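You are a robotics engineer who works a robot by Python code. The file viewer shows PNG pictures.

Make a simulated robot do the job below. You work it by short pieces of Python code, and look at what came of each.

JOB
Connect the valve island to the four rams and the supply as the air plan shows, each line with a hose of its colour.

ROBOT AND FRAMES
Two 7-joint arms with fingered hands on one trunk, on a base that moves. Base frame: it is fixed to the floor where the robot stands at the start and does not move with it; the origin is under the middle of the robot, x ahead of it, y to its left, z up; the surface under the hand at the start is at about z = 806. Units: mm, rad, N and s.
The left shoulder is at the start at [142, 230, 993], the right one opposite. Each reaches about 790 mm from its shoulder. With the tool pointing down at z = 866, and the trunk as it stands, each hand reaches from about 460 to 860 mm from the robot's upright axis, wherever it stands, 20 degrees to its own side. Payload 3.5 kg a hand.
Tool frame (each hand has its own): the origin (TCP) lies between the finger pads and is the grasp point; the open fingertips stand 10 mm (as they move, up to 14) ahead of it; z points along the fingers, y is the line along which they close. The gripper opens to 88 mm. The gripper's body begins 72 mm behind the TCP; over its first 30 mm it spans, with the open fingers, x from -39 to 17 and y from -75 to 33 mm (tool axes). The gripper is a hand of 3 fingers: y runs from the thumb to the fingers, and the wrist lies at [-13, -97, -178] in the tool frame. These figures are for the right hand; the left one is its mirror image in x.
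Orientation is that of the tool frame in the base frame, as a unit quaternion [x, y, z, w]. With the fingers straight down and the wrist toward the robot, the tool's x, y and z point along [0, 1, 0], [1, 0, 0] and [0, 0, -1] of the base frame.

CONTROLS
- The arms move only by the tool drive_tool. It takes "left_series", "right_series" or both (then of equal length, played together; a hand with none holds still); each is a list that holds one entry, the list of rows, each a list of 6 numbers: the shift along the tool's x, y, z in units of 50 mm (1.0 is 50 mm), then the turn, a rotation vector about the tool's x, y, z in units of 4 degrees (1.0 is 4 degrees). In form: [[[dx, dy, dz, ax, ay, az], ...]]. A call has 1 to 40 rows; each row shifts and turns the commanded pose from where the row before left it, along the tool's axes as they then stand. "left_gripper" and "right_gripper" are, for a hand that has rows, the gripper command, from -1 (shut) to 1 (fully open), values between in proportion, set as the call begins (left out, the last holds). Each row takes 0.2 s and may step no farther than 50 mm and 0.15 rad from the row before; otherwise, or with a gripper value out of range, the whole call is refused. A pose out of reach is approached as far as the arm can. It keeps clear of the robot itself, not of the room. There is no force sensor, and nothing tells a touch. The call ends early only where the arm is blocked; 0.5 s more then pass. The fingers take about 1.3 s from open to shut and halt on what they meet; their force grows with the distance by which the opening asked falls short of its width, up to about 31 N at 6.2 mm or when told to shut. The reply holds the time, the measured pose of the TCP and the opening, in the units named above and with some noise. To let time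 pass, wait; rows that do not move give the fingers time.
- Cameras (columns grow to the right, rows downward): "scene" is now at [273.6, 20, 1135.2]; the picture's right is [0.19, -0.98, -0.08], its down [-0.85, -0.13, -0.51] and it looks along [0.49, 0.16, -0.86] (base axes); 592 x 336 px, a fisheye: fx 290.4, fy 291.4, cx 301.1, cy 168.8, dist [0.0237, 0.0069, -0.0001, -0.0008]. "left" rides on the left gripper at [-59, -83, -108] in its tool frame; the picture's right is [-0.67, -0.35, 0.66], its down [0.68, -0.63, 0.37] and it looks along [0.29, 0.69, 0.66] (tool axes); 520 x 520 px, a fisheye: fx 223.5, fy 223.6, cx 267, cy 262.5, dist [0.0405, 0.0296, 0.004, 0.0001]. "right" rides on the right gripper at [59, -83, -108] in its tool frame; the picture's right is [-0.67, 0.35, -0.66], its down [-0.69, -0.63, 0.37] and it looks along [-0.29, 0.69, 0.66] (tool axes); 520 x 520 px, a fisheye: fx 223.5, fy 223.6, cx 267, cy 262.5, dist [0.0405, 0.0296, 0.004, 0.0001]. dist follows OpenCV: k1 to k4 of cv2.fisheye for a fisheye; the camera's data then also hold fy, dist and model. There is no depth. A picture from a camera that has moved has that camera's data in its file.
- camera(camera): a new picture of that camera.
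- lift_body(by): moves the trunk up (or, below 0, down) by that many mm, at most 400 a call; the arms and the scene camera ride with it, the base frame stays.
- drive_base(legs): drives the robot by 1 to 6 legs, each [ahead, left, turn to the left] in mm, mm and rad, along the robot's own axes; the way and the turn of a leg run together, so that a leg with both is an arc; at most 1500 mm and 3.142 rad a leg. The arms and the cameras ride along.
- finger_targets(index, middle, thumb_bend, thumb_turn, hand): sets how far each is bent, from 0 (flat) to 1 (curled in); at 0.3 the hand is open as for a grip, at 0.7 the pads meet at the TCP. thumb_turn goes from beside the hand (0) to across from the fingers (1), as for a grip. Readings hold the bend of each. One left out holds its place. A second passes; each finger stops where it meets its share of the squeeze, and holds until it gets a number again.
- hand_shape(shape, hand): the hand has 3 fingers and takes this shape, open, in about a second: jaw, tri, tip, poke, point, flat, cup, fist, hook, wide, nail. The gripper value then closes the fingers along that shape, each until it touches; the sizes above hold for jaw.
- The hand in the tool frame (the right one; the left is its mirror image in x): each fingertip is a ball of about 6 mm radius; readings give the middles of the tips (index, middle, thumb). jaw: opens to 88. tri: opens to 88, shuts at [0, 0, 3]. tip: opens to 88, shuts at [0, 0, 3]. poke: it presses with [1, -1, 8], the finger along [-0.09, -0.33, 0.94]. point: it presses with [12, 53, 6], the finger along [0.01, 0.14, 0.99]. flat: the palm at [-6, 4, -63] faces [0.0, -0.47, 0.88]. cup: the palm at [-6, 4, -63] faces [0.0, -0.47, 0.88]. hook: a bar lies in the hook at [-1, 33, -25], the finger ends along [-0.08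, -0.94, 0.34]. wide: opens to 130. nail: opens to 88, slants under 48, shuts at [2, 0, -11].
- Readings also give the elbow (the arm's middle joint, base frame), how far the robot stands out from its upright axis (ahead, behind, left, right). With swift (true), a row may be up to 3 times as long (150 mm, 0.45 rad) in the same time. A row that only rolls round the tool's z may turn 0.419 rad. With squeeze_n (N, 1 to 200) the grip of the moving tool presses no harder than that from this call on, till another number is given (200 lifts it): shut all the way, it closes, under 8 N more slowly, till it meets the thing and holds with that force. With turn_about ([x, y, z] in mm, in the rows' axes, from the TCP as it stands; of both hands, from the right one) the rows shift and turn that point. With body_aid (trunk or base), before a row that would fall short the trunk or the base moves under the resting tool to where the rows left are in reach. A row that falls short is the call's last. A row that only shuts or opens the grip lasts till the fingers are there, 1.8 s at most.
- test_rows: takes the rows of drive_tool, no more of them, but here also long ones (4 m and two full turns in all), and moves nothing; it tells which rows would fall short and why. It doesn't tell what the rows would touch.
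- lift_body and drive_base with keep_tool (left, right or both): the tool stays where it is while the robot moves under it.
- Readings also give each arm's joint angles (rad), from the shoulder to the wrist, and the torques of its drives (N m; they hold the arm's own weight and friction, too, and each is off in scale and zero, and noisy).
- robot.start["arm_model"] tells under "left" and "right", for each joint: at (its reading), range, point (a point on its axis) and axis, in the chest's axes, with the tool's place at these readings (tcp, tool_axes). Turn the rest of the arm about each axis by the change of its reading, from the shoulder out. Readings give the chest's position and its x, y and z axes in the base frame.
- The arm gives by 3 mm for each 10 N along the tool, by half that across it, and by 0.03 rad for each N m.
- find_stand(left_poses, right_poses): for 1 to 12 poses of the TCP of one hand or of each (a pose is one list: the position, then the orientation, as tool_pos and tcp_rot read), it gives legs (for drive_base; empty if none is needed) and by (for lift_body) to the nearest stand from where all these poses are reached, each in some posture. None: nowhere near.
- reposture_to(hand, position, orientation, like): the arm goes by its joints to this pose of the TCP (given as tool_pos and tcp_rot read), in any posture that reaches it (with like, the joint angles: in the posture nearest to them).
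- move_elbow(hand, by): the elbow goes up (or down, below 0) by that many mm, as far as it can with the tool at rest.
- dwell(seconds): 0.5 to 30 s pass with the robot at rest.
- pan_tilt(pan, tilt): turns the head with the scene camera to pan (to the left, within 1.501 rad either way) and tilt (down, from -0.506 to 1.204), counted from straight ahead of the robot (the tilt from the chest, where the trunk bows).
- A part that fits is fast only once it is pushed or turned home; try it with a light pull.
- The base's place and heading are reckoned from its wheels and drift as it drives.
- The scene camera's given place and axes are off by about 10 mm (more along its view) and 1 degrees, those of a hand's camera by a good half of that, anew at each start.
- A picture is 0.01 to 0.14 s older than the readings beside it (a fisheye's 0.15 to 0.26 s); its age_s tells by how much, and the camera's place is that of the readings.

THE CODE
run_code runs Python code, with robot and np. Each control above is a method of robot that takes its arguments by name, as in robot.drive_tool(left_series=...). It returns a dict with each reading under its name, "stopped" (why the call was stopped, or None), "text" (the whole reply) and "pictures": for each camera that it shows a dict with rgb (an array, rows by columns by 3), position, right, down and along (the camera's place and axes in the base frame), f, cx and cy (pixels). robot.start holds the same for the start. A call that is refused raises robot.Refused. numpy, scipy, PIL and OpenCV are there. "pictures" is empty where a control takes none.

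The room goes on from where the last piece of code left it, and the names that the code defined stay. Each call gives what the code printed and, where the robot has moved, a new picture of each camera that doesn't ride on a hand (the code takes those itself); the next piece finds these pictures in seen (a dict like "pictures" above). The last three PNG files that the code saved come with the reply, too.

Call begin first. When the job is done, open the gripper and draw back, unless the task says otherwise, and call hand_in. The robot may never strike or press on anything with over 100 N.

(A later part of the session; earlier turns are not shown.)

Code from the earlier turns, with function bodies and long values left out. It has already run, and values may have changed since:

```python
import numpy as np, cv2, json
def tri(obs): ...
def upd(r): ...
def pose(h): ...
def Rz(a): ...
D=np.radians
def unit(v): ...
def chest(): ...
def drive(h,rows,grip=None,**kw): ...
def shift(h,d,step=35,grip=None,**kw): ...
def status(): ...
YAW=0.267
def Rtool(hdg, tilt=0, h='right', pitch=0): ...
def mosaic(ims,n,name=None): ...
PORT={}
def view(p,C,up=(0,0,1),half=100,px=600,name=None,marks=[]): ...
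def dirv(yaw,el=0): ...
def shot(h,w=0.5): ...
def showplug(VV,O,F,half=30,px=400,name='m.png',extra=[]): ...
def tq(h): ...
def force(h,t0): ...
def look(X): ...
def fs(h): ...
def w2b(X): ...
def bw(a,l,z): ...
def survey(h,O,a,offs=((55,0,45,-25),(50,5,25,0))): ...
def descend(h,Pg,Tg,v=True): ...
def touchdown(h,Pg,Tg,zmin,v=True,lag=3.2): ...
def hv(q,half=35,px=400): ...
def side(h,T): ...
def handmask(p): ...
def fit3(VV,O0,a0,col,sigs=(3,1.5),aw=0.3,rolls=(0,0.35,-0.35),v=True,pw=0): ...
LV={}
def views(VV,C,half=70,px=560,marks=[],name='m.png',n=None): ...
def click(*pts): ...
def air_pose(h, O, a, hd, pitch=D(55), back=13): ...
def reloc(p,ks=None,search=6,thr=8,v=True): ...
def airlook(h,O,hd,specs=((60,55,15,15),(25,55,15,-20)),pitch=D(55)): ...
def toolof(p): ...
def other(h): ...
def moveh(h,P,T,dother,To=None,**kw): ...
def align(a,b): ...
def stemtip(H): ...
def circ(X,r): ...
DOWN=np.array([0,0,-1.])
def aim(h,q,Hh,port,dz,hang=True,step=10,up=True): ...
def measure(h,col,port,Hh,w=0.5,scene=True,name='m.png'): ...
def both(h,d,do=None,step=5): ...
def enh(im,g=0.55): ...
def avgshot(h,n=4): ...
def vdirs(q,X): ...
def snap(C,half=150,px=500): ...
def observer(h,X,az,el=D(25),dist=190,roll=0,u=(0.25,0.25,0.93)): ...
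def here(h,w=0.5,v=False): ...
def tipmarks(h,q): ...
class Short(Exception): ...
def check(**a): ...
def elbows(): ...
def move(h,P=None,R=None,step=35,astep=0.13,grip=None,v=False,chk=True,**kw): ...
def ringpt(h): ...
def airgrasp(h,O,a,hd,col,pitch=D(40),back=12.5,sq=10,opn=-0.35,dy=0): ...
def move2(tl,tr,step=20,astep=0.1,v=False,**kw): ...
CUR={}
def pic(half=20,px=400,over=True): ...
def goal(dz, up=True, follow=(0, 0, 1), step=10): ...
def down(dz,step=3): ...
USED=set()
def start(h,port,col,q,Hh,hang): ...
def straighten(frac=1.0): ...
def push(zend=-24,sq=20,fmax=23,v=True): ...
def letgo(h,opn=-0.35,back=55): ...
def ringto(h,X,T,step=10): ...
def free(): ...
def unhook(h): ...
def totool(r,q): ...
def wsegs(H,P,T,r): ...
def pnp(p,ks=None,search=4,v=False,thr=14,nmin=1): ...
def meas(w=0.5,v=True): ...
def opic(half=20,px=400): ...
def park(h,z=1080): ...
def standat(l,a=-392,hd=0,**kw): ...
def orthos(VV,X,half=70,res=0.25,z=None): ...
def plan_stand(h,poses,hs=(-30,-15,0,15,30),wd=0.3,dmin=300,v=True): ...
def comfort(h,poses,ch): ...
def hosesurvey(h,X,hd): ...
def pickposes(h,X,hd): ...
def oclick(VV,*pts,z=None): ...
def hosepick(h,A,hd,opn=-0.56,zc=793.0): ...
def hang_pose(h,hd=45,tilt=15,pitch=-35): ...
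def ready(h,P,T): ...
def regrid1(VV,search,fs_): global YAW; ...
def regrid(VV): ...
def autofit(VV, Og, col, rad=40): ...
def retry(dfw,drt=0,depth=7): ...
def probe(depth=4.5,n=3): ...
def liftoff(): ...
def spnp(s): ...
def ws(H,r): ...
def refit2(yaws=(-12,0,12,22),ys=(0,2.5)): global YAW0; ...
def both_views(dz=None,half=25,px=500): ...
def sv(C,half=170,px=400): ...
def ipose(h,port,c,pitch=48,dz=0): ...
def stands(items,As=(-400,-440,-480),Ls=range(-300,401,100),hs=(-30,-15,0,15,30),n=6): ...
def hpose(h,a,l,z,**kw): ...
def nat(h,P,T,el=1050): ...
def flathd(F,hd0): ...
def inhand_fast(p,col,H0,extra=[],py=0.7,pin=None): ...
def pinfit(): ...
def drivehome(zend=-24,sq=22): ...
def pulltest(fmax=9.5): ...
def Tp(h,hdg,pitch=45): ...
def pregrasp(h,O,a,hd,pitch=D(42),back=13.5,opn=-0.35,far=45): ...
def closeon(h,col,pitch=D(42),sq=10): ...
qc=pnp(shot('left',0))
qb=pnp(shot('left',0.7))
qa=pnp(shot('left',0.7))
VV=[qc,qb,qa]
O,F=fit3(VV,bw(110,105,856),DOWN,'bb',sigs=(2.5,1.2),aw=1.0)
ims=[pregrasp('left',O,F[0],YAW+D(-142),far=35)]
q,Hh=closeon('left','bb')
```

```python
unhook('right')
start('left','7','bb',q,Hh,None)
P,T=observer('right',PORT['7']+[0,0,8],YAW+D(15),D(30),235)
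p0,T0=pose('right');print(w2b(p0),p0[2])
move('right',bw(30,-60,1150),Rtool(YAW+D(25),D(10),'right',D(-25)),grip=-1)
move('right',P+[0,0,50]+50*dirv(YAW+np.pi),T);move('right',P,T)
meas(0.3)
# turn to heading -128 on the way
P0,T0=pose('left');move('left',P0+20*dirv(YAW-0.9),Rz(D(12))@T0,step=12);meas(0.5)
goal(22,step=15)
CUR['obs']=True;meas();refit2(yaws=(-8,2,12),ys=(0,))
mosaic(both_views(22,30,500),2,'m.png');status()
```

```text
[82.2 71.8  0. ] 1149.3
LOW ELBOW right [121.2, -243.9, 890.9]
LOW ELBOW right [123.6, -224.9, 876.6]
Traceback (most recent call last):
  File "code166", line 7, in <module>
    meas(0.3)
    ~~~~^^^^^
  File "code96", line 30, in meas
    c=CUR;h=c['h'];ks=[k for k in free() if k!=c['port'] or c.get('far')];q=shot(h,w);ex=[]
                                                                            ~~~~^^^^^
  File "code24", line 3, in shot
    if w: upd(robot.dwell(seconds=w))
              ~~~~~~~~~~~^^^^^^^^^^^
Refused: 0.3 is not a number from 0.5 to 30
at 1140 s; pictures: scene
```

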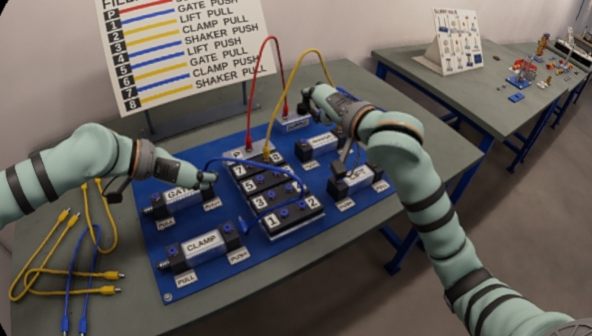

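```python
s=shot('scene');r=shot('right',0);q=shot('left',0)
ims=[enh(view(s,PORT['CS']+[0,-30,20],half=110,px=600),0.7),enh(view(r,PORT['CS']+[30,-50,30],half=130,px=600),0.7),enh(cv2.resize(q['rgb'],(600,600)),0.7)]
mosaic(ims,3,'m.png');status();fs('left');fs('right')
```

```text
clock 1141.0; robot x, y, heading [-120.6, 145.5, 0.014]; chest position [-85.6, 145.2, 1103.9]; trunk travel left (down, up) [-184.0, 271.0]; stands out [635.0, 250.0, 452.0, 440.0]; 
left [459.0, 164.6, 915.3] [0.868, -0.282, 0.387, 0.129] w 7.4 q [1.475, 0.918, -1.299, 1.588, 2.407, -0.691, -1.784] el [229.8, 536.1, 1088.4]
right [508.7, -42.7, 994.1] [0.497, 0.77, 0.272, 0.295] w 0.4 q [0.639, 0.538, -0.07, 2.016, 0.681, -1.025, 0.349] el [123.6, -224.9, 876.6]
left w 7.4 [0.67, 0.68, 0.66, 1.0] [[-7.5, 8.5, 2.7], [6.8, 7.8, 2.4], [0.1, -11.6, 2.2]]
right w 0.4 [0.76, 1.0, 0.54, 1.0] [[4.1, 1.7, -10.8], [-8.2, -0.7, -48.9], [1.8, -5.9, -12.1]]
at 1141 s; pictures: scene, m.png
```

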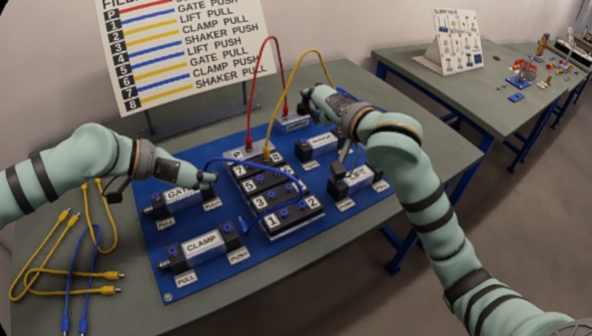

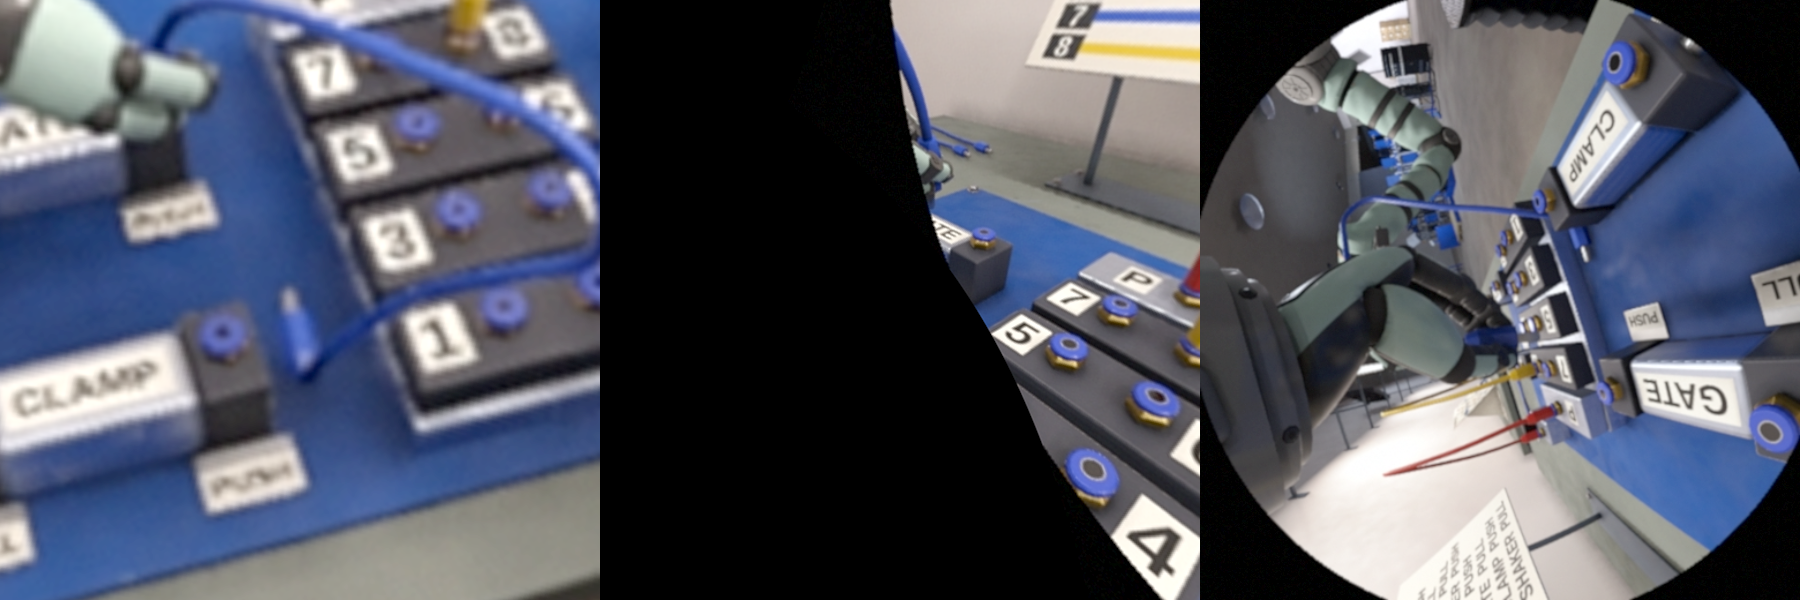

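```python
USED.discard('CS')
meas(0)
P0,T0=pose('left');move('left',P0+20*dirv(YAW-0.9),Rz(D(12))@T0,step=12);meas(0.5)
goal(22,step=15)
CUR['obs']=True;meas();refit2(yaws=(-8,2,12),ys=(0,))
mosaic(both_views(22,30,500),2,'m.png');status()
```

```text
t1141 n4 along 5.1 up 1.6 pitch 57 yaw -2 sc 22 | lean fw 12 rt -9 | tip fw -112.5 rt 22.1 z 30.3
LOW ELBOW right [123.6, -224.9, 876.6]
t1142 n2 along 5.6 up 1.8 pitch 63 yaw -2 sc 21 | lean fw 15 rt -13 | tip fw -92.8 rt 2.8 z 29.2
LOW ELBOW right [123.7, -221.0, 877.5]
t1146 n5 along 7.0 up 1.5 pitch 67 yaw -18 sc 36 | lean fw -7 rt -14 | tip fw -0.4 rt -5.3 z 21.7
along 7.0 up 1.5 y -0.5 pitch 67 yaw -19 sc 37.1
along 5.5 up 2.1 y -0.7 pitch 78 yaw -4 sc 33.4
along 5.7 up 1.9 y -0.6 pitch 79 yaw -1 sc 32.0
clock 1146.0; robot x, y, heading [-120.6, 145.5, 0.014]; chest position [-86.3, 144.2, 1104.4]; trunk travel left (down, up) [-184.0, 271.0]; stands out [687.0, 250.0, 301.0, 441.0]; 
left [534.5, 70.2, 908.3] [0.952, -0.193, 0.229, 0.071] w 6.7 q [1.682, 0.347, -1.299, 0.726, 2.506, -1.105, -1.381] el [271.1, 358.0, 1091.8]
right [509.1, -43.3, 993.9] [0.497, 0.77, 0.272, 0.295] w 0.4 q [0.637, 0.538, -0.07, 2.018, 0.681, -1.025, 0.349] el [123.7, -221.0, 877.5]
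at 1146 s; pictures: scene, m.png
```

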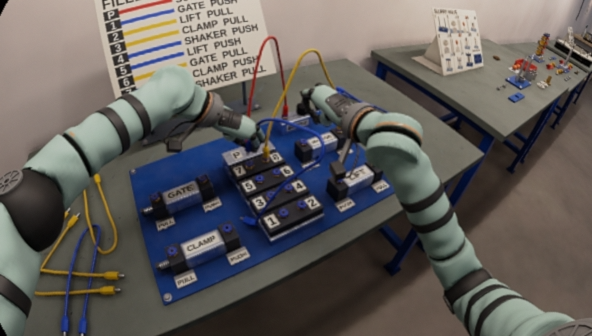

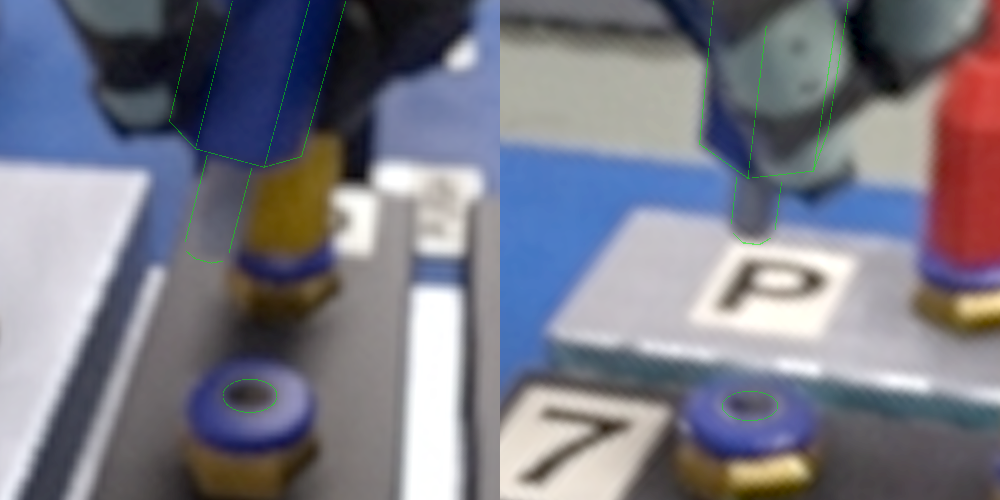

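```python
shift('left',[0,0,8])
standat(215,a=-410,hd=-10,keep_tool='both')
q=shot('left');r=shot('right',0);regrid([q,r])
CUR['far']=True;meas();refit2(yaws=(-18,-6),ys=(0,))
mosaic(both_views(26,30,500),2,'m.png');status()
```

```text
base [-62.4, 128.2, 0.101] want [-66.32, 128.55, 0.1]
regrid [ 0.3 -1.3 -1.9] 13 res 0.32
regrid [-0.1 -0.1  0.3] 13 res 0.19
t1150 n7 along 6.9 up 1.9 pitch 68 yaw -18 sc 42 | lean fw -6 rt -14 | tip fw -1.6 rt -4.3 z 30.5
along 6.8 up 2.0 y -0.4 pitch 68 yaw -17 sc 42.1
along 6.8 up 2.0 y -0.5 pitch 68 yaw -17 sc 41.0
clock 1149.8; robot x, y, heading [-62.5, 128.3, 0.101]; chest position [-31.0, 129.2, 1104.9]; trunk travel left (down, up) [-184.0, 271.0]; stands out [636.0, 262.0, 310.0, 451.0]; 
left [533.8, 70.6, 917.4] [0.951, -0.194, 0.229, 0.068] w 6.7 q [1.663, 0.426, -1.279, 1.079, 2.328, -1.012, -1.194] el [303.7, 395.8, 1094.1]
right [509.2, -44.1, 993.0] [0.497, 0.77, 0.274, 0.293] w 0.4 q [0.44, 0.531, 0.03, 2.302, 0.66, -1.178, 0.454] el [151.1, -234.0, 850.2]
at 1150 s; pictures: scene, m.png
```

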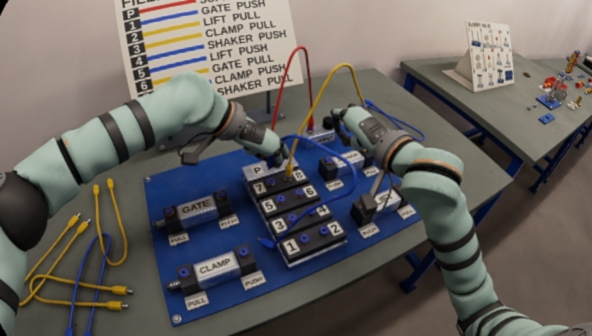

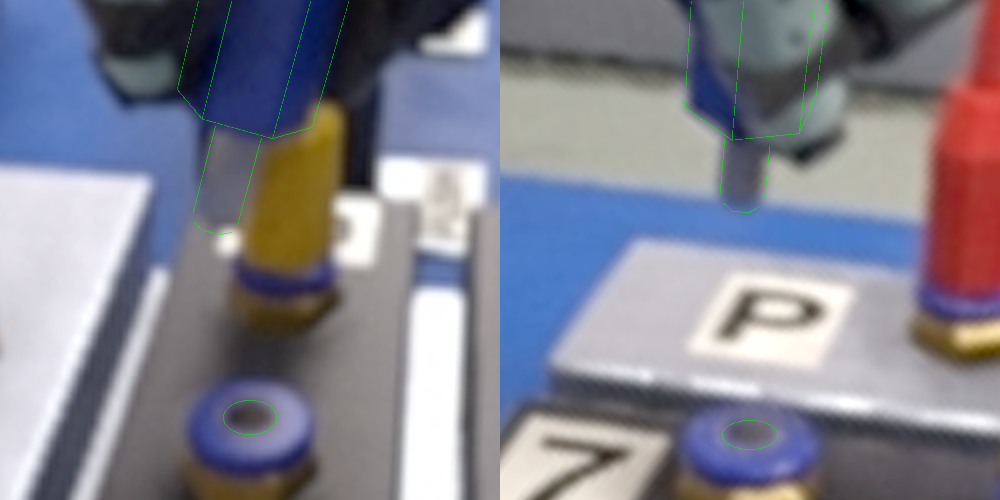

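```python
goal(16,step=10);meas();ims=both_views(14,25,400)
CUR['far']=False
goal(5);meas();ims+=both_views(12,25,400)
mosaic(ims,4,'m.png');status()
```

```text
LOW ELBOW right [151.1, -234.0, 850.2]
t1152 n3 along 7.7 up 1.9 pitch 66 yaw -20 sc 42 | lean fw -3 rt 0 | tip fw -0.8 rt 0.3 z 15.0
LOW ELBOW right [151.1, -234.0, 850.2]
t1153 n3 along 7.7 up 1.5 pitch 68 yaw -24 sc 43 | lean fw -2 rt -4 | tip fw -0.5 rt -2.6 z 4.7
clock 1152.8; robot x, y, heading [-62.5, 128.3, 0.101]; chest position [-32.9, 128.6, 1103.6]; trunk travel left (down, up) [-184.0, 271.0]; stands out [669.0, 262.0, 309.0, 451.0]; 
left [535.5, 72.5, 891.7] [0.951, -0.163, 0.169, 0.2] w 6.6 q [1.478, 0.344, -1.045, 0.881, 2.508, -1.169, -1.363] el [293.9, 391.0, 1038.0]
right [509.3, -44.1, 992.9] [0.496, 0.77, 0.274, 0.292] w 0.4 q [0.44, 0.529, 0.03, 2.302, 0.66, -1.178, 0.452] el [151.1, -234.0, 850.2]
at 1153 s; pictures: scene, m.png
```

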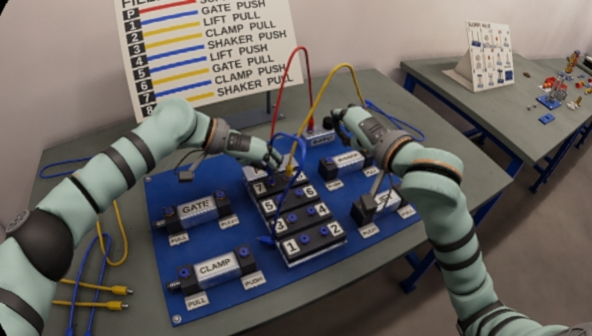

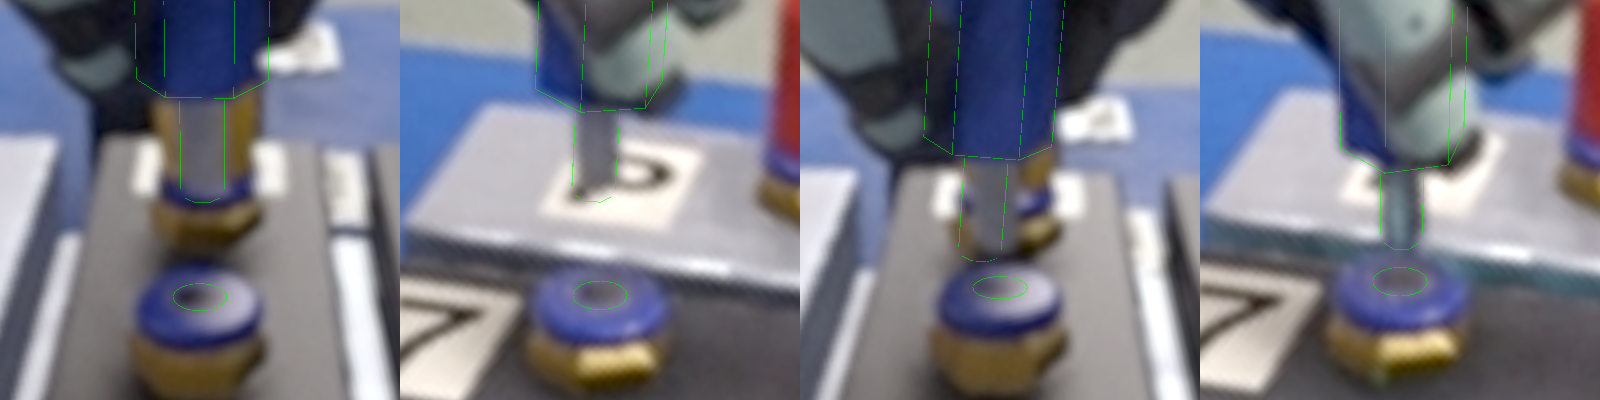

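```python
CUR['e']=-0.5*CUR['rt']+np.array([0,0,4.7]);x=CUR['H']['x'];x[4]=D(-20)*15;YAW0=D(-20)
_=probe(n=0);pinfit();ims=both_views(10,22,400)
mosaic(ims,2,'m.png')
```

```text
t1155 n2 along 7.0 up 2.0 pitch 68 yaw -19 sc 42 | lean fw 1 rt -1 | tip fw 0.4 rt -0.8 z -3.4
probe: hand z -3.9 F [-0.4 -0.6 -1.2]
pin: along 7.2 up 2.1 y 0.2 pitch 67 yaw -20 sc 42 | lean fw 1 rt -1 | face z 11.4
at 1155 s; pictures: scene, m.png
```

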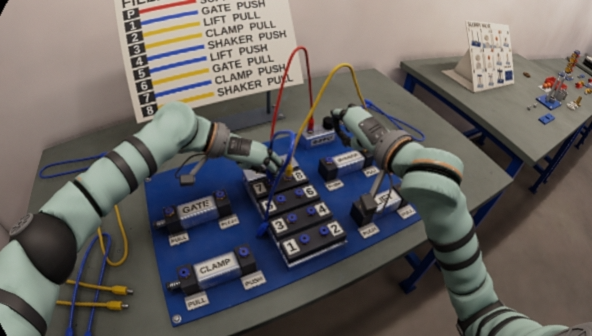

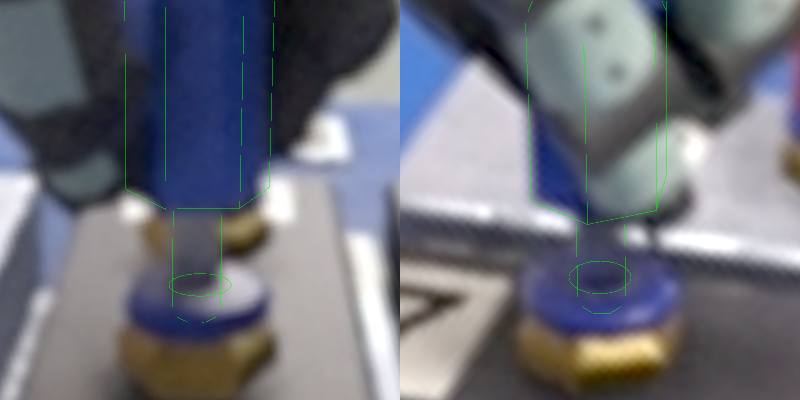

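```python
_=drivehome(zend=-24,sq=22);ims=both_views(8,22,400)
mosaic(ims,2,'m.png')
```

```text
pin: along 7.1 up 2.3 y 0.6 pitch 67 yaw -21 sc 32 | lean fw -0 rt -1 | face z 6.4
F [ 0.1 -1.  -4.9]
home: z -20.2 F [ -0.3  -4.  -17.2]
pin: along 10.0 up -0.1 y -0.3 pitch 62 yaw -28 sc 28 | lean fw -8 rt -2 | face z -4.1
left w 1.2 [0.65, 0.71, 0.7, 1.0] [[-11.2, 8.6, 4.5], [12.4, 3.3, 1.7], [6.0, -2.0, 0.0]]
at 1160 s; pictures: scene, m.png
```

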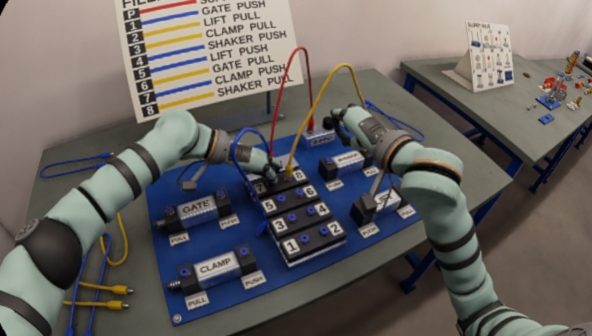

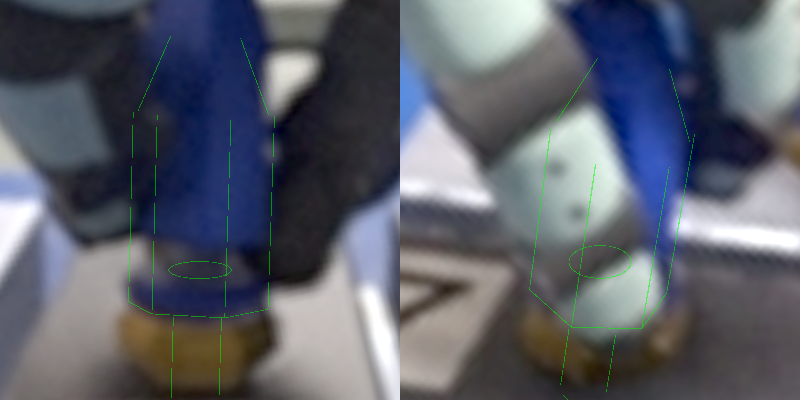

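```python
shift('left',[0,0,3]);drive('left',[[0]*6],-0.35,squeeze_n=10)
shift('left',[0,0,12],step=6)
meas(v=False);X=PORT['7']
ims=[enh(view(k,X+[0,0,14],half=30,px=500),0.6) for k in(CUR['q'],CUR['r'])]
mosaic(ims,2,'m.png');fs('left')
```

```text
left w 30.5 [0.57, 0.57, 0.56, 1.0] [[-7.0, 19.6, 3.0], [6.5, 19.9, 3.1], [0.0, -20.5, 1.9]]
at 1163 s; pictures: scene, m.png
```

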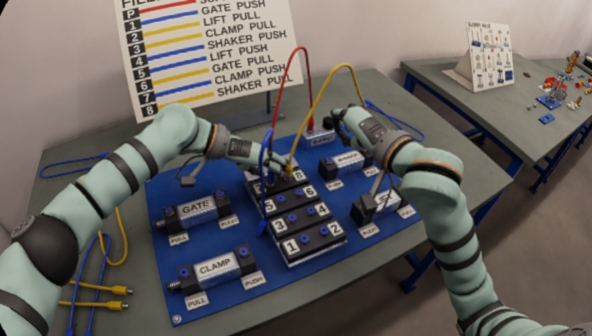

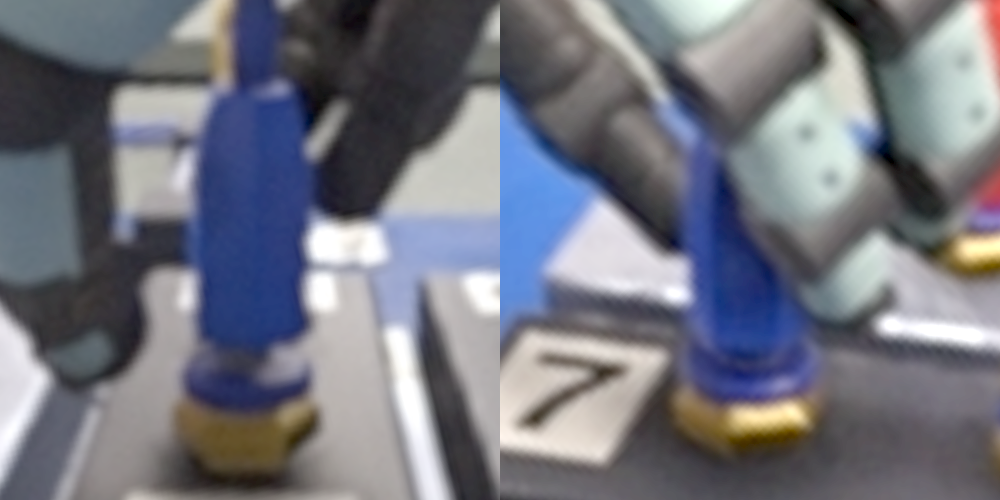

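```python
def regrip_push(h,port,hdg,gap=3.5,back=19,pitch=45,sq=22,push=10):
    X=PORT[port];O=X+[0,0,gap];Pg,Tg=air_pose(h,O,DOWN,YAW+D(hdg),pitch=D(pitch),back=back)
    move(h,Pg+[0,0,2],Tg,step=6,astep=0.07);q,P=here(h);shift(h,Pg-P);q,P=here(h);print('err',P-Pg)
    t0=tq(h);drive(h,[[0]*6],-1,squeeze_n=sq);fs(h);z0=pose(h)[0][2];print('F',force(h,t0))
    CUR['t0']=t0;CUR['z0']=z0+15-gap
    shift(h,[0,0,-push],step=4);print('push z %.1f'%(pose(h)[0][2]-z0),force(h,t0));shift(h,[0,0,4]);fs(h)
def gapview(px=500):
    meas(v=False);X=PORT[CUR['port']]
    return [enh(view(k,X+[0,0,10],half=22,px=px),0.6) for k in([CUR['q']]+([CUR['r']] if CUR.get('obs') else []))]
regrip_push('left','7',-128)
ims=gapview();mosaic(ims,2,'m.png')
```

```text
LOW ELBOW right [153.7, -234.7, 850.3]
err [-0.5 -0.6  0.5]
left w 10.5 [0.67, 0.68, 0.65, 1.0] [[-6.6, 10.2, 3.5], [7.5, 8.9, 2.4], [-0.9, -11.4, 1.2]]
F [-0.1 -0.3  0.3]
push z -6.6 [  1.5  -2.7 -11.1]
left w 7.6 [0.67, 0.68, 0.65, 1.0] [[-5.7, 8.6, 3.2], [9.2, 7.3, 2.3], [1.5, -10.9, 1.9]]
at 1171 s; pictures: scene, m.png
```

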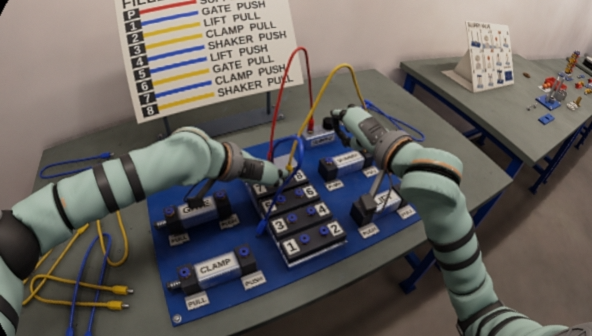

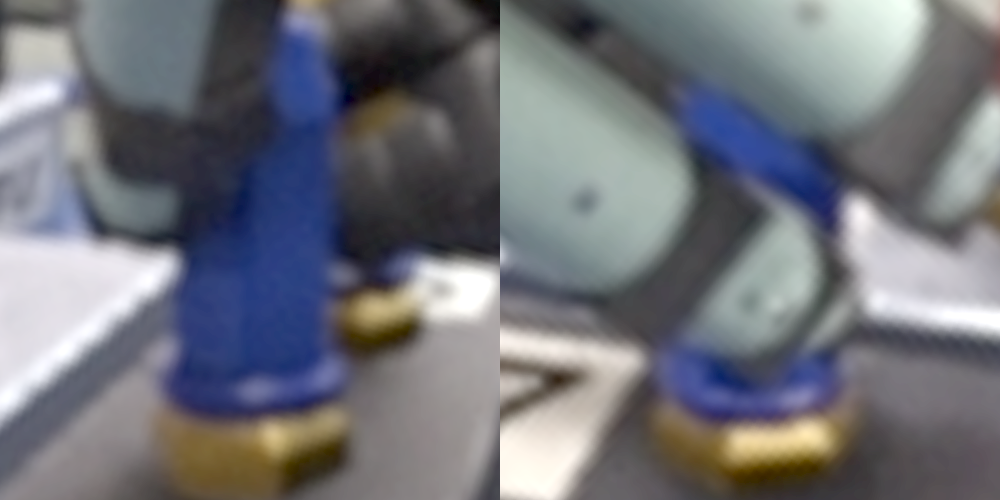

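```python
t0=CUR['t0'];shift('left',[0,0,-9],step=4);print('z %.1f'%(pose('left')[0][2]-CUR['z0']),force('left',t0))
ims=gapview(400)[:1]
shift('left',[0,0,6]);_=pulltest(10);ims+=gapview(400)[:1];fs('left')
mosaic(ims,2,'m.png')
```

```text
z -18.3 [  3.6  -6.6 -20.4]
 pull z -17.1 Fz -1.1; pull z -15.3 Fz 0.6; pull z -15.7 Fz 7.4; pull z -14.1 Fz 12.0;pin: along 16.6 up 3.0 y 2.9 pitch 66 yaw -10 sc 16 | lean fw 10 rt -20 | face z 2.2
left w 7.1 [0.68, 0.68, 0.65, 1.0] [[-7.7, 8.7, 3.4], [6.7, 8.5, 3.1], [-1.1, -9.2, 1.7]]
at 1177 s; pictures: scene, m.png
```

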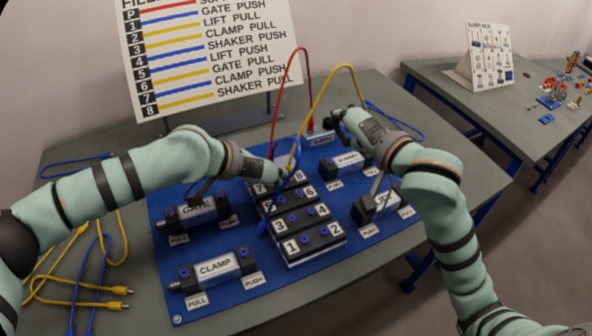

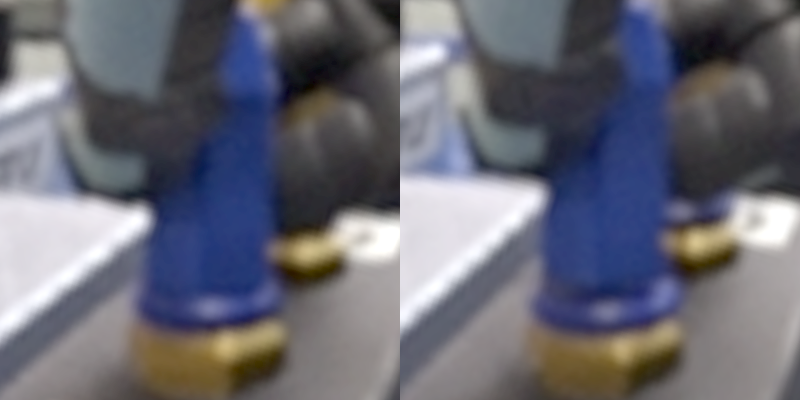

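```python
drive('left',[[0]*6],-0.35,squeeze_n=10);P,T=pose('left');sv_=side('left',T)
move('left',P+22*sv_+[0,0,5],T,step=10)
USED.add('7')
move('left',bw(135,150,945),T,step=15)
q=pnp(shot('left'));r=shot('right',0)
ims=[enh(view(k,bw(90,30,920),half=150,px=600),0.7) for k in(q,r)]+[sv(bw(90,30,920),150,600)]
mosaic(ims,3,'m.png');status()
```

```text
LOW ELBOW right [155.1, -231.9, 849.6]
LOW ELBOW right [155.1, -231.9, 849.6]
clock 1183.7; robot x, y, heading [-62.5, 128.3, 0.101]; chest position [-33.9, 130.5, 1104.4]; trunk travel left (down, up) [-184.0, 271.0]; stands out [570.0, 262.0, 477.0, 450.0]; 
left [478.2, 211.1, 945.0] [0.905, -0.181, 0.377, 0.076] w 28.5 q [1.41, 1.021, -1.148, 1.834, 1.976, -0.707, -1.208] el [225.8, 566.7, 1091.6]
right [509.9, -43.2, 993.8] [0.497, 0.77, 0.274, 0.292] w 0.4 q [0.44, 0.529, 0.03, 2.3, 0.66, -1.176, 0.452] el [155.1, -231.9, 849.6]
at 1184 s; pictures: scene, m.png
```

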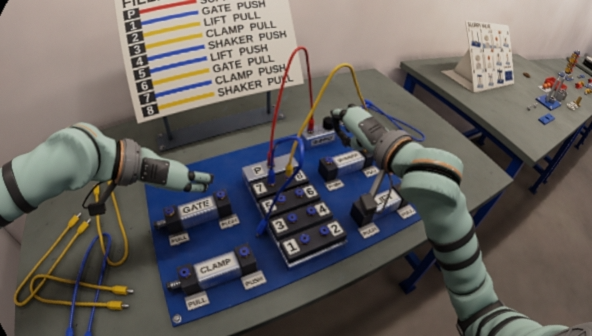

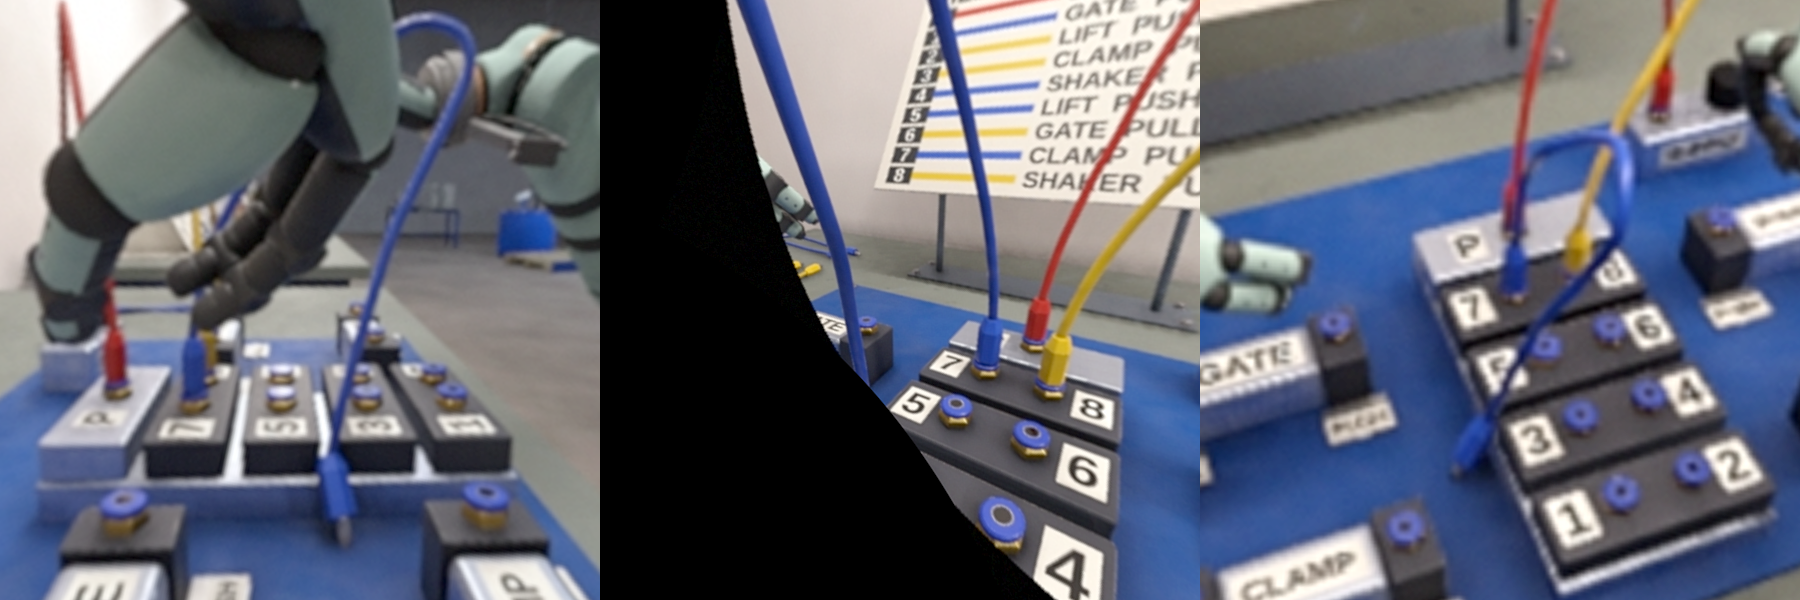

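```python
P,T=observer('right',bw(50,20,950),YAW+D(35),D(15),270);print(w2b(P),P[2],comfort('right',[(P,T)],chest())[0])
p0,T0=pose('right');move('right',p0+70*dirv(YAW+np.pi+0.4)+[0,0,10],T0)
ready('right',P,T)
move('left',bw(135,185,960),Tp('left',-150,55))
q=pnp(shot('left'));r=pnp(shot('right',0));VV=[q,r]
ims=views(VV,bw(50,20,940),half=140,px=700,name=None);mosaic([enh(i,0.7) for i in ims],2,'m.png');status()
```

```text
[ -14.3 -132.8    0. ] 1058.5678882128075 1.4148293324705572
LOW ELBOW right [102.3, -279.5, 859.6]
LOW ELBOW right [35.0, -346.7, 913.8]
LOW ELBOW right [33.1, -343.8, 912.8]
clock 1188.6; robot x, y, heading [-62.5, 128.3, 0.101]; chest position [-33.5, 129.4, 1105.1]; trunk travel left (down, up) [-184.0, 271.0]; stands out [617.0, 262.0, 465.0, 558.0]; 
left [466.2, 247.9, 959.2] [0.883, -0.362, 0.275, 0.116] w 28.5 q [1.456, 0.96, -1.075, 1.518, 2.632, -1.372, -1.545] el [240.0, 557.1, 1097.8]
right [409.7, -98.4, 1059.5] [0.352, 0.784, 0.432, 0.275] w 0.4 q [-0.024, 0.883, 0.431, 2.417, 1.485, -0.503, -0.154] el [33.1, -343.8, 912.8]
at 1189 s; pictures: scene, m.png
```

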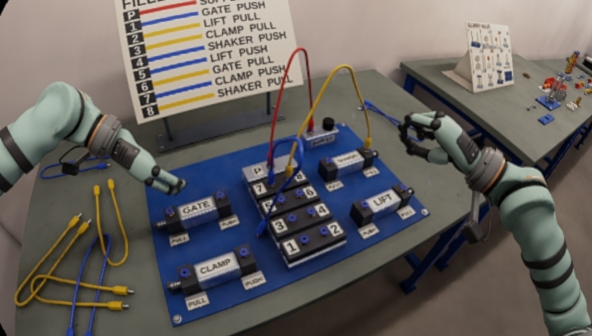

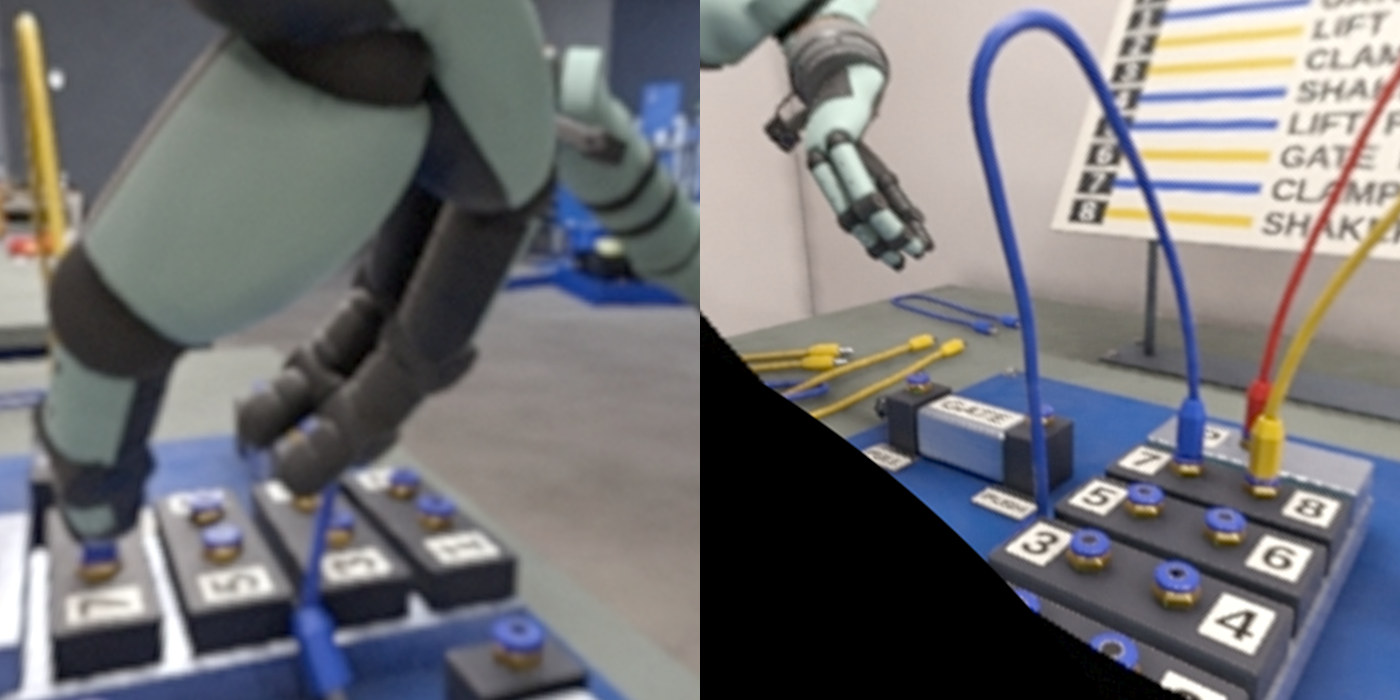

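```python
move('left',bw(60,215,975),Tp('left',-125))
move('left',bw(40,200,975),Tp('left',-70))
q=pnp(shot('left'));r=pnp(shot('right',0));VV=[q,r]
ims=views(VV,bw(50,20,940),half=140,px=700,name=None);mosaic([enh(i,0.7) for i in ims],2,'m.png');status()
```

```text
LOW ELBOW right [34.9, -348.2, 916.5]
LOW ELBOW right [35.3, -347.8, 914.2]
clock 1192.4; robot x, y, heading [-62.5, 128.3, 0.101]; chest position [-32.5, 129.3, 1103.3]; trunk travel left (down, up) [-184.0, 271.0]; stands out [473.0, 263.0, 429.0, 559.0]; 
left [372.7, 234.8, 972.6] [0.88, 0.28, 0.365, -0.117] w 28.5 q [1.585, 0.894, -1.237, 2.473, 1.229, -1.948, 1.215] el [260.4, 531.9, 1117.1]
right [409.4, -98.9, 1059.7] [0.352, 0.783, 0.432, 0.276] w 0.4 q [-0.021, 0.887, 0.436, 2.419, 1.484, -0.506, -0.141] el [35.3, -347.8, 914.2]
at 1192 s; pictures: scene, m.png
```

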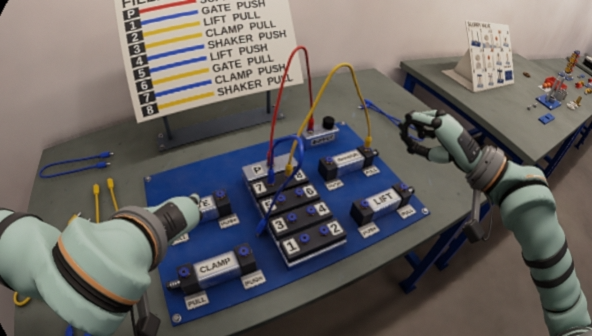

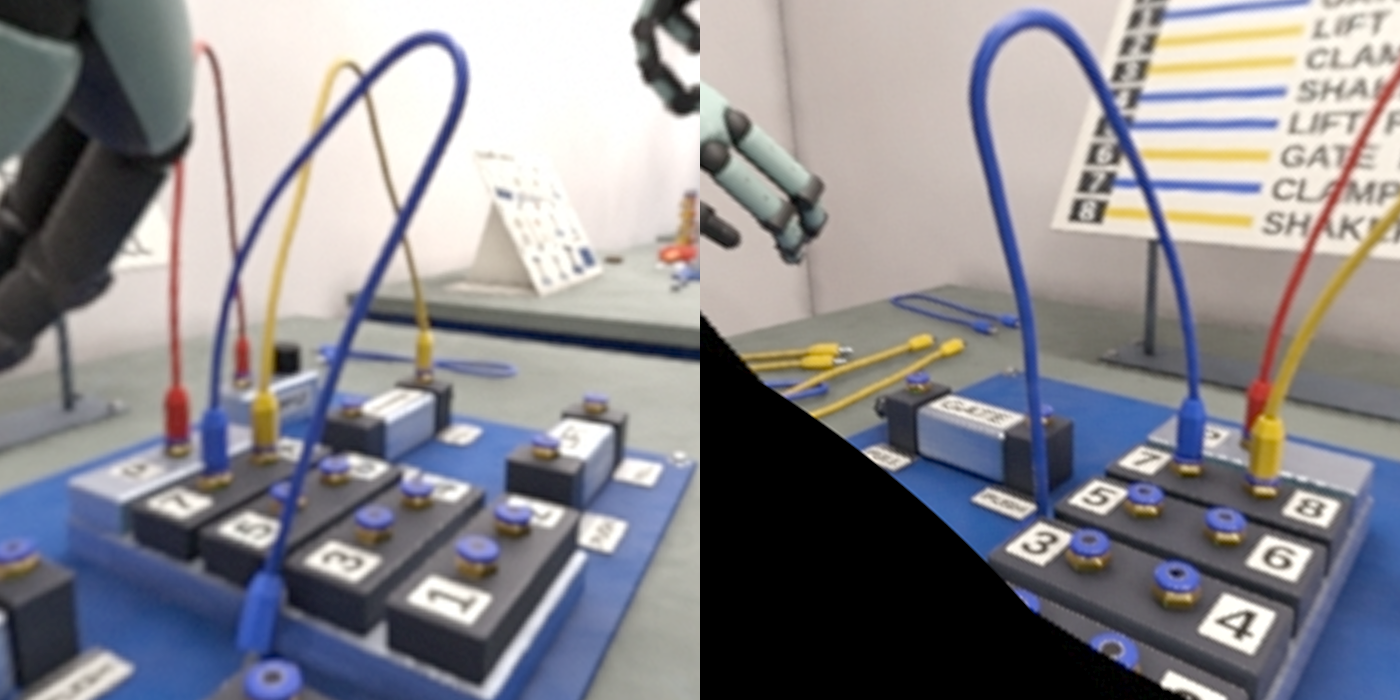

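```python
def curve3(pa,pb):
    # pa: points in view 0, pb: polyline in view 1 (mosaic coords)
    px=LV['px'];qa,fa=LV[0];qb,fb=LV[1];pb=np.array(pb,float);t=np.linspace(0,len(pb)-1,200)
    B=np.stack([np.interp(t,np.arange(len(pb)),pb[:,i]) for i in(0,1)],1);out=[]
    for u,v in pa:
        C=[tri([(qa,*fa(u,v)),(qb,*fb(b[0]-px,b[1]))]) for b in B];X,e=min(C,key=lambda c:np.linalg.norm(c[1]));out.append(X);print(np.round(w2b(X)[:2],0),'z %.0f'%X[2],'e %.1f'%np.linalg.norm(e))
    return np.array(out)
L=curve3([(275,570),(300,470),(335,365),(375,272),(410,200),(445,135)],[(1044,515),(1036,440),(1030,360),(1020,290),(1003,220),(987,160),(979,100),(985,55)])
print(np.cumsum(np.linalg.norm(np.diff(L,axis=0),axis=1)))
G=L[3];a=unit(L[2]-L[4]);print(a)
for pit in (15,30,45):
    for hdg in (45,60,75,90,105):
        P1,T1=air_pose('right',G,a,YAW+D(hdg),D(pit),back=0);P2,T2=air_pose('right',bw(35,95,1075),DOWN,YAW+D(hdg),D(pit),back=0)
        c,Q=comfort('right',[(P1,T1),(P2,T2)],chest());print(pit,hdg,'%.2f'%c,end=' | ')
    print()
```

```text
[75. 41.] z 845 e 0.7
[63. 36.] z 891 e 0.3
[50. 30.] z 936 e 0.2
[35. 25.] z 972 e 0.1
[23. 22.] z 999 e 0.1
[11. 18.] z 1021 e 0.2
[ 47.3  94.5 134.4 163.7 188.9]
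[ 0.4  0.2 -0.9]
15 45 2.17 | 15 60 2.85 | 15 75 99.00 | 15 90 99.00 | 15 105 1.83 | 
30 45 4.10 | 30 60 99.00 | 30 75 99.00 | 30 90 1.17 | 30 105 1.29 | 
45 45 99.00 | 45 60 99.00 | 45 75 99.00 | 45 90 1.22 | 45 105 1.09 |
at 1192 s; pictures: none, as the robot has not moved
```

```python
for pit,hdg in((25,75),(25,95),(40,85)):
    print(pit,hdg)
    C=stands([('right',[air_pose('right',G,a,YAW+D(hdg),D(pit),back=0),air_pose('right',bw(30,95,1095),DOWN,YAW+D(hdg),D(pit),back=0)]),('left',[ipose('left','CS',150),ipose('left','CS',150,dz=80)])],As=(-450,-520,-580),Ls=(0,100,200,300),hs=(-15,0,15),n=3)
```

```text
25 75
(np.float64(0.004757001938817892), -580, 0, 0, [0.0, 0.0])
(np.float64(0.050993860094819474), -580, 200, -15, [0.0, 0.01])
(np.float64(0.075350504322243), -580, 100, 0, [0.08, 0.0])
25 95
(np.float64(0.004757001938817892), -580, 0, 0, [0.0, 0.0])
(np.float64(0.02858653606639848), -580, 100, 0, [0.03, 0.0])
(np.float64(0.24328887082552392), -580, 0, -15, [0.0, 0.2])
40 85
(np.float64(0.007382139046777857), -580, 0, 0, [0.0, 0.0])
(np.float64(0.07472715597299132), -580, 100, 0, [0.07, 0.0])
(np.float64(0.19869958572572421), -580, 200, 0, [0.2, 0.0])
at 1192 s; pictures: none, as the robot has not moved
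```

```python
standat(215,a=-500,hd=-10)
standat(50,a=-575,hd=0)
upd(robot.hand_shape(shape='tri',hand='right'))
look(bw(60,50,930))
P,T=air_pose('right',G,a,YAW+D(85),D(30),back=0);sv_=side('right',T)
print(w2b(pose('right')[0]),w2b(pose('left')[0]),w2b(P+90*sv_+50*unit(T[:,1]*[1,1,0])))
move('left',bw(10,190,985),Tp('left',-70))
ready('right',P+120*sv_+[0,0,30],T)
move('right',P+90*sv_+[0,0,10],T,grip=-0.1)
VV=[shot('left'),shot('right',0)];regrid(VV);VV=[pnp(k) for k in VV]
G0=bw(35,25,972)
ims=views(VV,G0,half=100,px=600,name=None,marks=[circ(G0,4)]);mosaic([enh(i,0.7) for i in ims],2,'m.png');status()
```

```text
base [-153.5, 106.0, 0.09] want [-152.47, 106.09, 0.1]
base [-180.4, -68.6, 0.269] want [-180.7, -72.94, 0.27]
[-125.3 -221.2    0. ] [-129.6  114.8    0. ] [-22.7 145.    0. ]
LOW ELBOW right [-1.3, -521.0, 915.4]
LOW ELBOW right [149.5, -245.4, 863.6]
LOW ELBOW right [150.9, -272.4, 862.7]
regrid [ 0.5 -1.5 -2.2] 5 res 1.15
regrid [-1.4  1.   0.7] 2 res 0.24
clock 1204.9; robot x, y, heading [-180.4, -68.3, 0.269]; chest position [-147.5, -63.4, 1103.7]; trunk travel left (down, up) [-183.0, 271.0]; stands out [608.0, 264.0, 509.0, 350.0]; 
left [345.7, 219.3, 984.0] [0.879, 0.284, 0.366, -0.114] w 28.6 q [1.435, 1.185, -1.096, 2.068, 1.122, -1.073, 0.262] el [-2.5, 438.7, 1114.7]
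right [338.9, 116.1, 983.3] [-0.04, 0.747, 0.131, 0.651] w 39.3 q [0.771, 0.3, -0.698, 2.047, 0.089, -0.958, -0.426] el [150.9, -272.4, 862.7]
at 1205 s; pictures: scene, m.png
```

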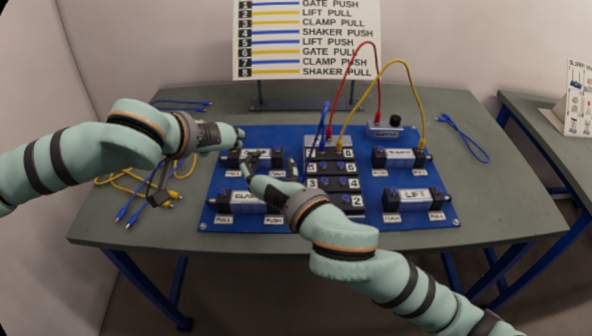

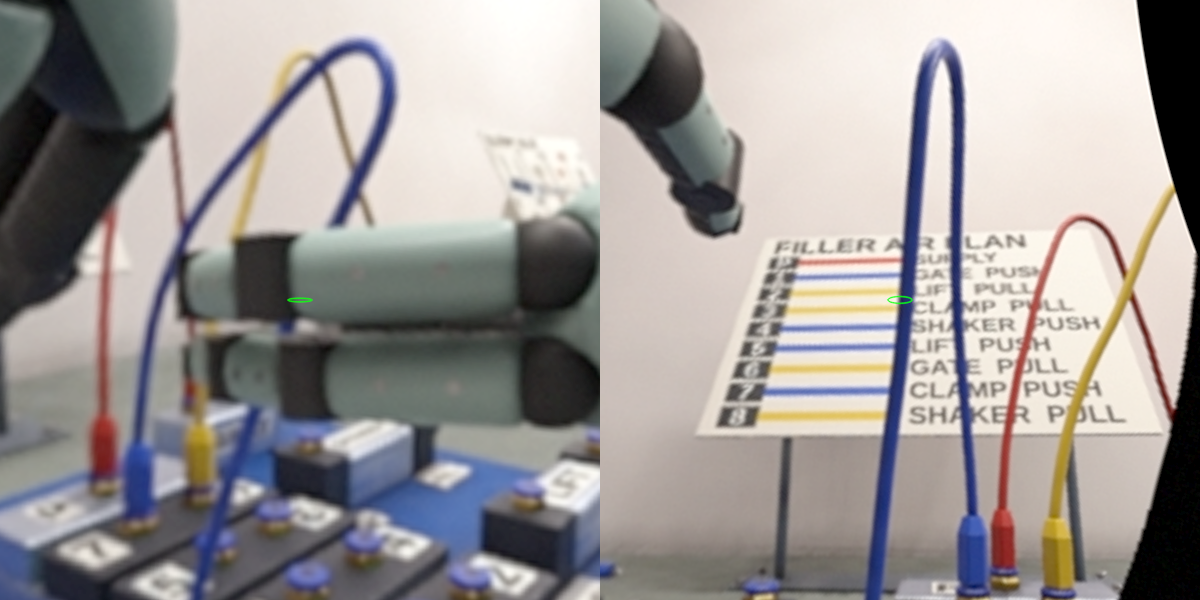

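```python
G=bw(35,23,972);P,T=air_pose('right',G,a,YAW+D(85),D(30),back=0)
move('left',bw(10,215,985),Tp('left',-75))
move('right',P-55*T[:,2],T,step=20);move('right',P+1*T[:,2],T,step=12)
VV=[pnp(shot('left')),shot('right',0)]
ims=views(VV,G,half=50,px=500,name=None,marks=[circ(G,4)]);mosaic([enh(i,0.7) for i in ims],2,'m.png');status()
```

```text
LOW ELBOW right [151.5, -269.0, 863.2]
LOW ELBOW right [154.0, -341.7, 870.0]
LOW ELBOW right [175.3, -334.5, 895.0]
clock 1209.4; robot x, y, heading [-180.4, -68.3, 0.269]; chest position [-147.2, -63.5, 1103.7]; trunk travel left (down, up) [-183.0, 271.0]; stands out [622.0, 264.0, 530.0, 420.0]; 
left [338.7, 240.9, 987.5] [0.892, 0.241, 0.369, -0.103] w 28.6 q [1.412, 1.283, -1.091, 2.058, 1.216, -0.906, 0.024] el [-32.3, 451.5, 1124.7]
right [413.1, 62.4, 973.2] [-0.046, 0.747, 0.132, 0.65] w 39.4 q [0.801, 0.546, -0.623, 1.955, 0.22, -0.698, -0.469] el [175.3, -334.5, 895.0]
at 1209 s; pictures: scene, m.png
```

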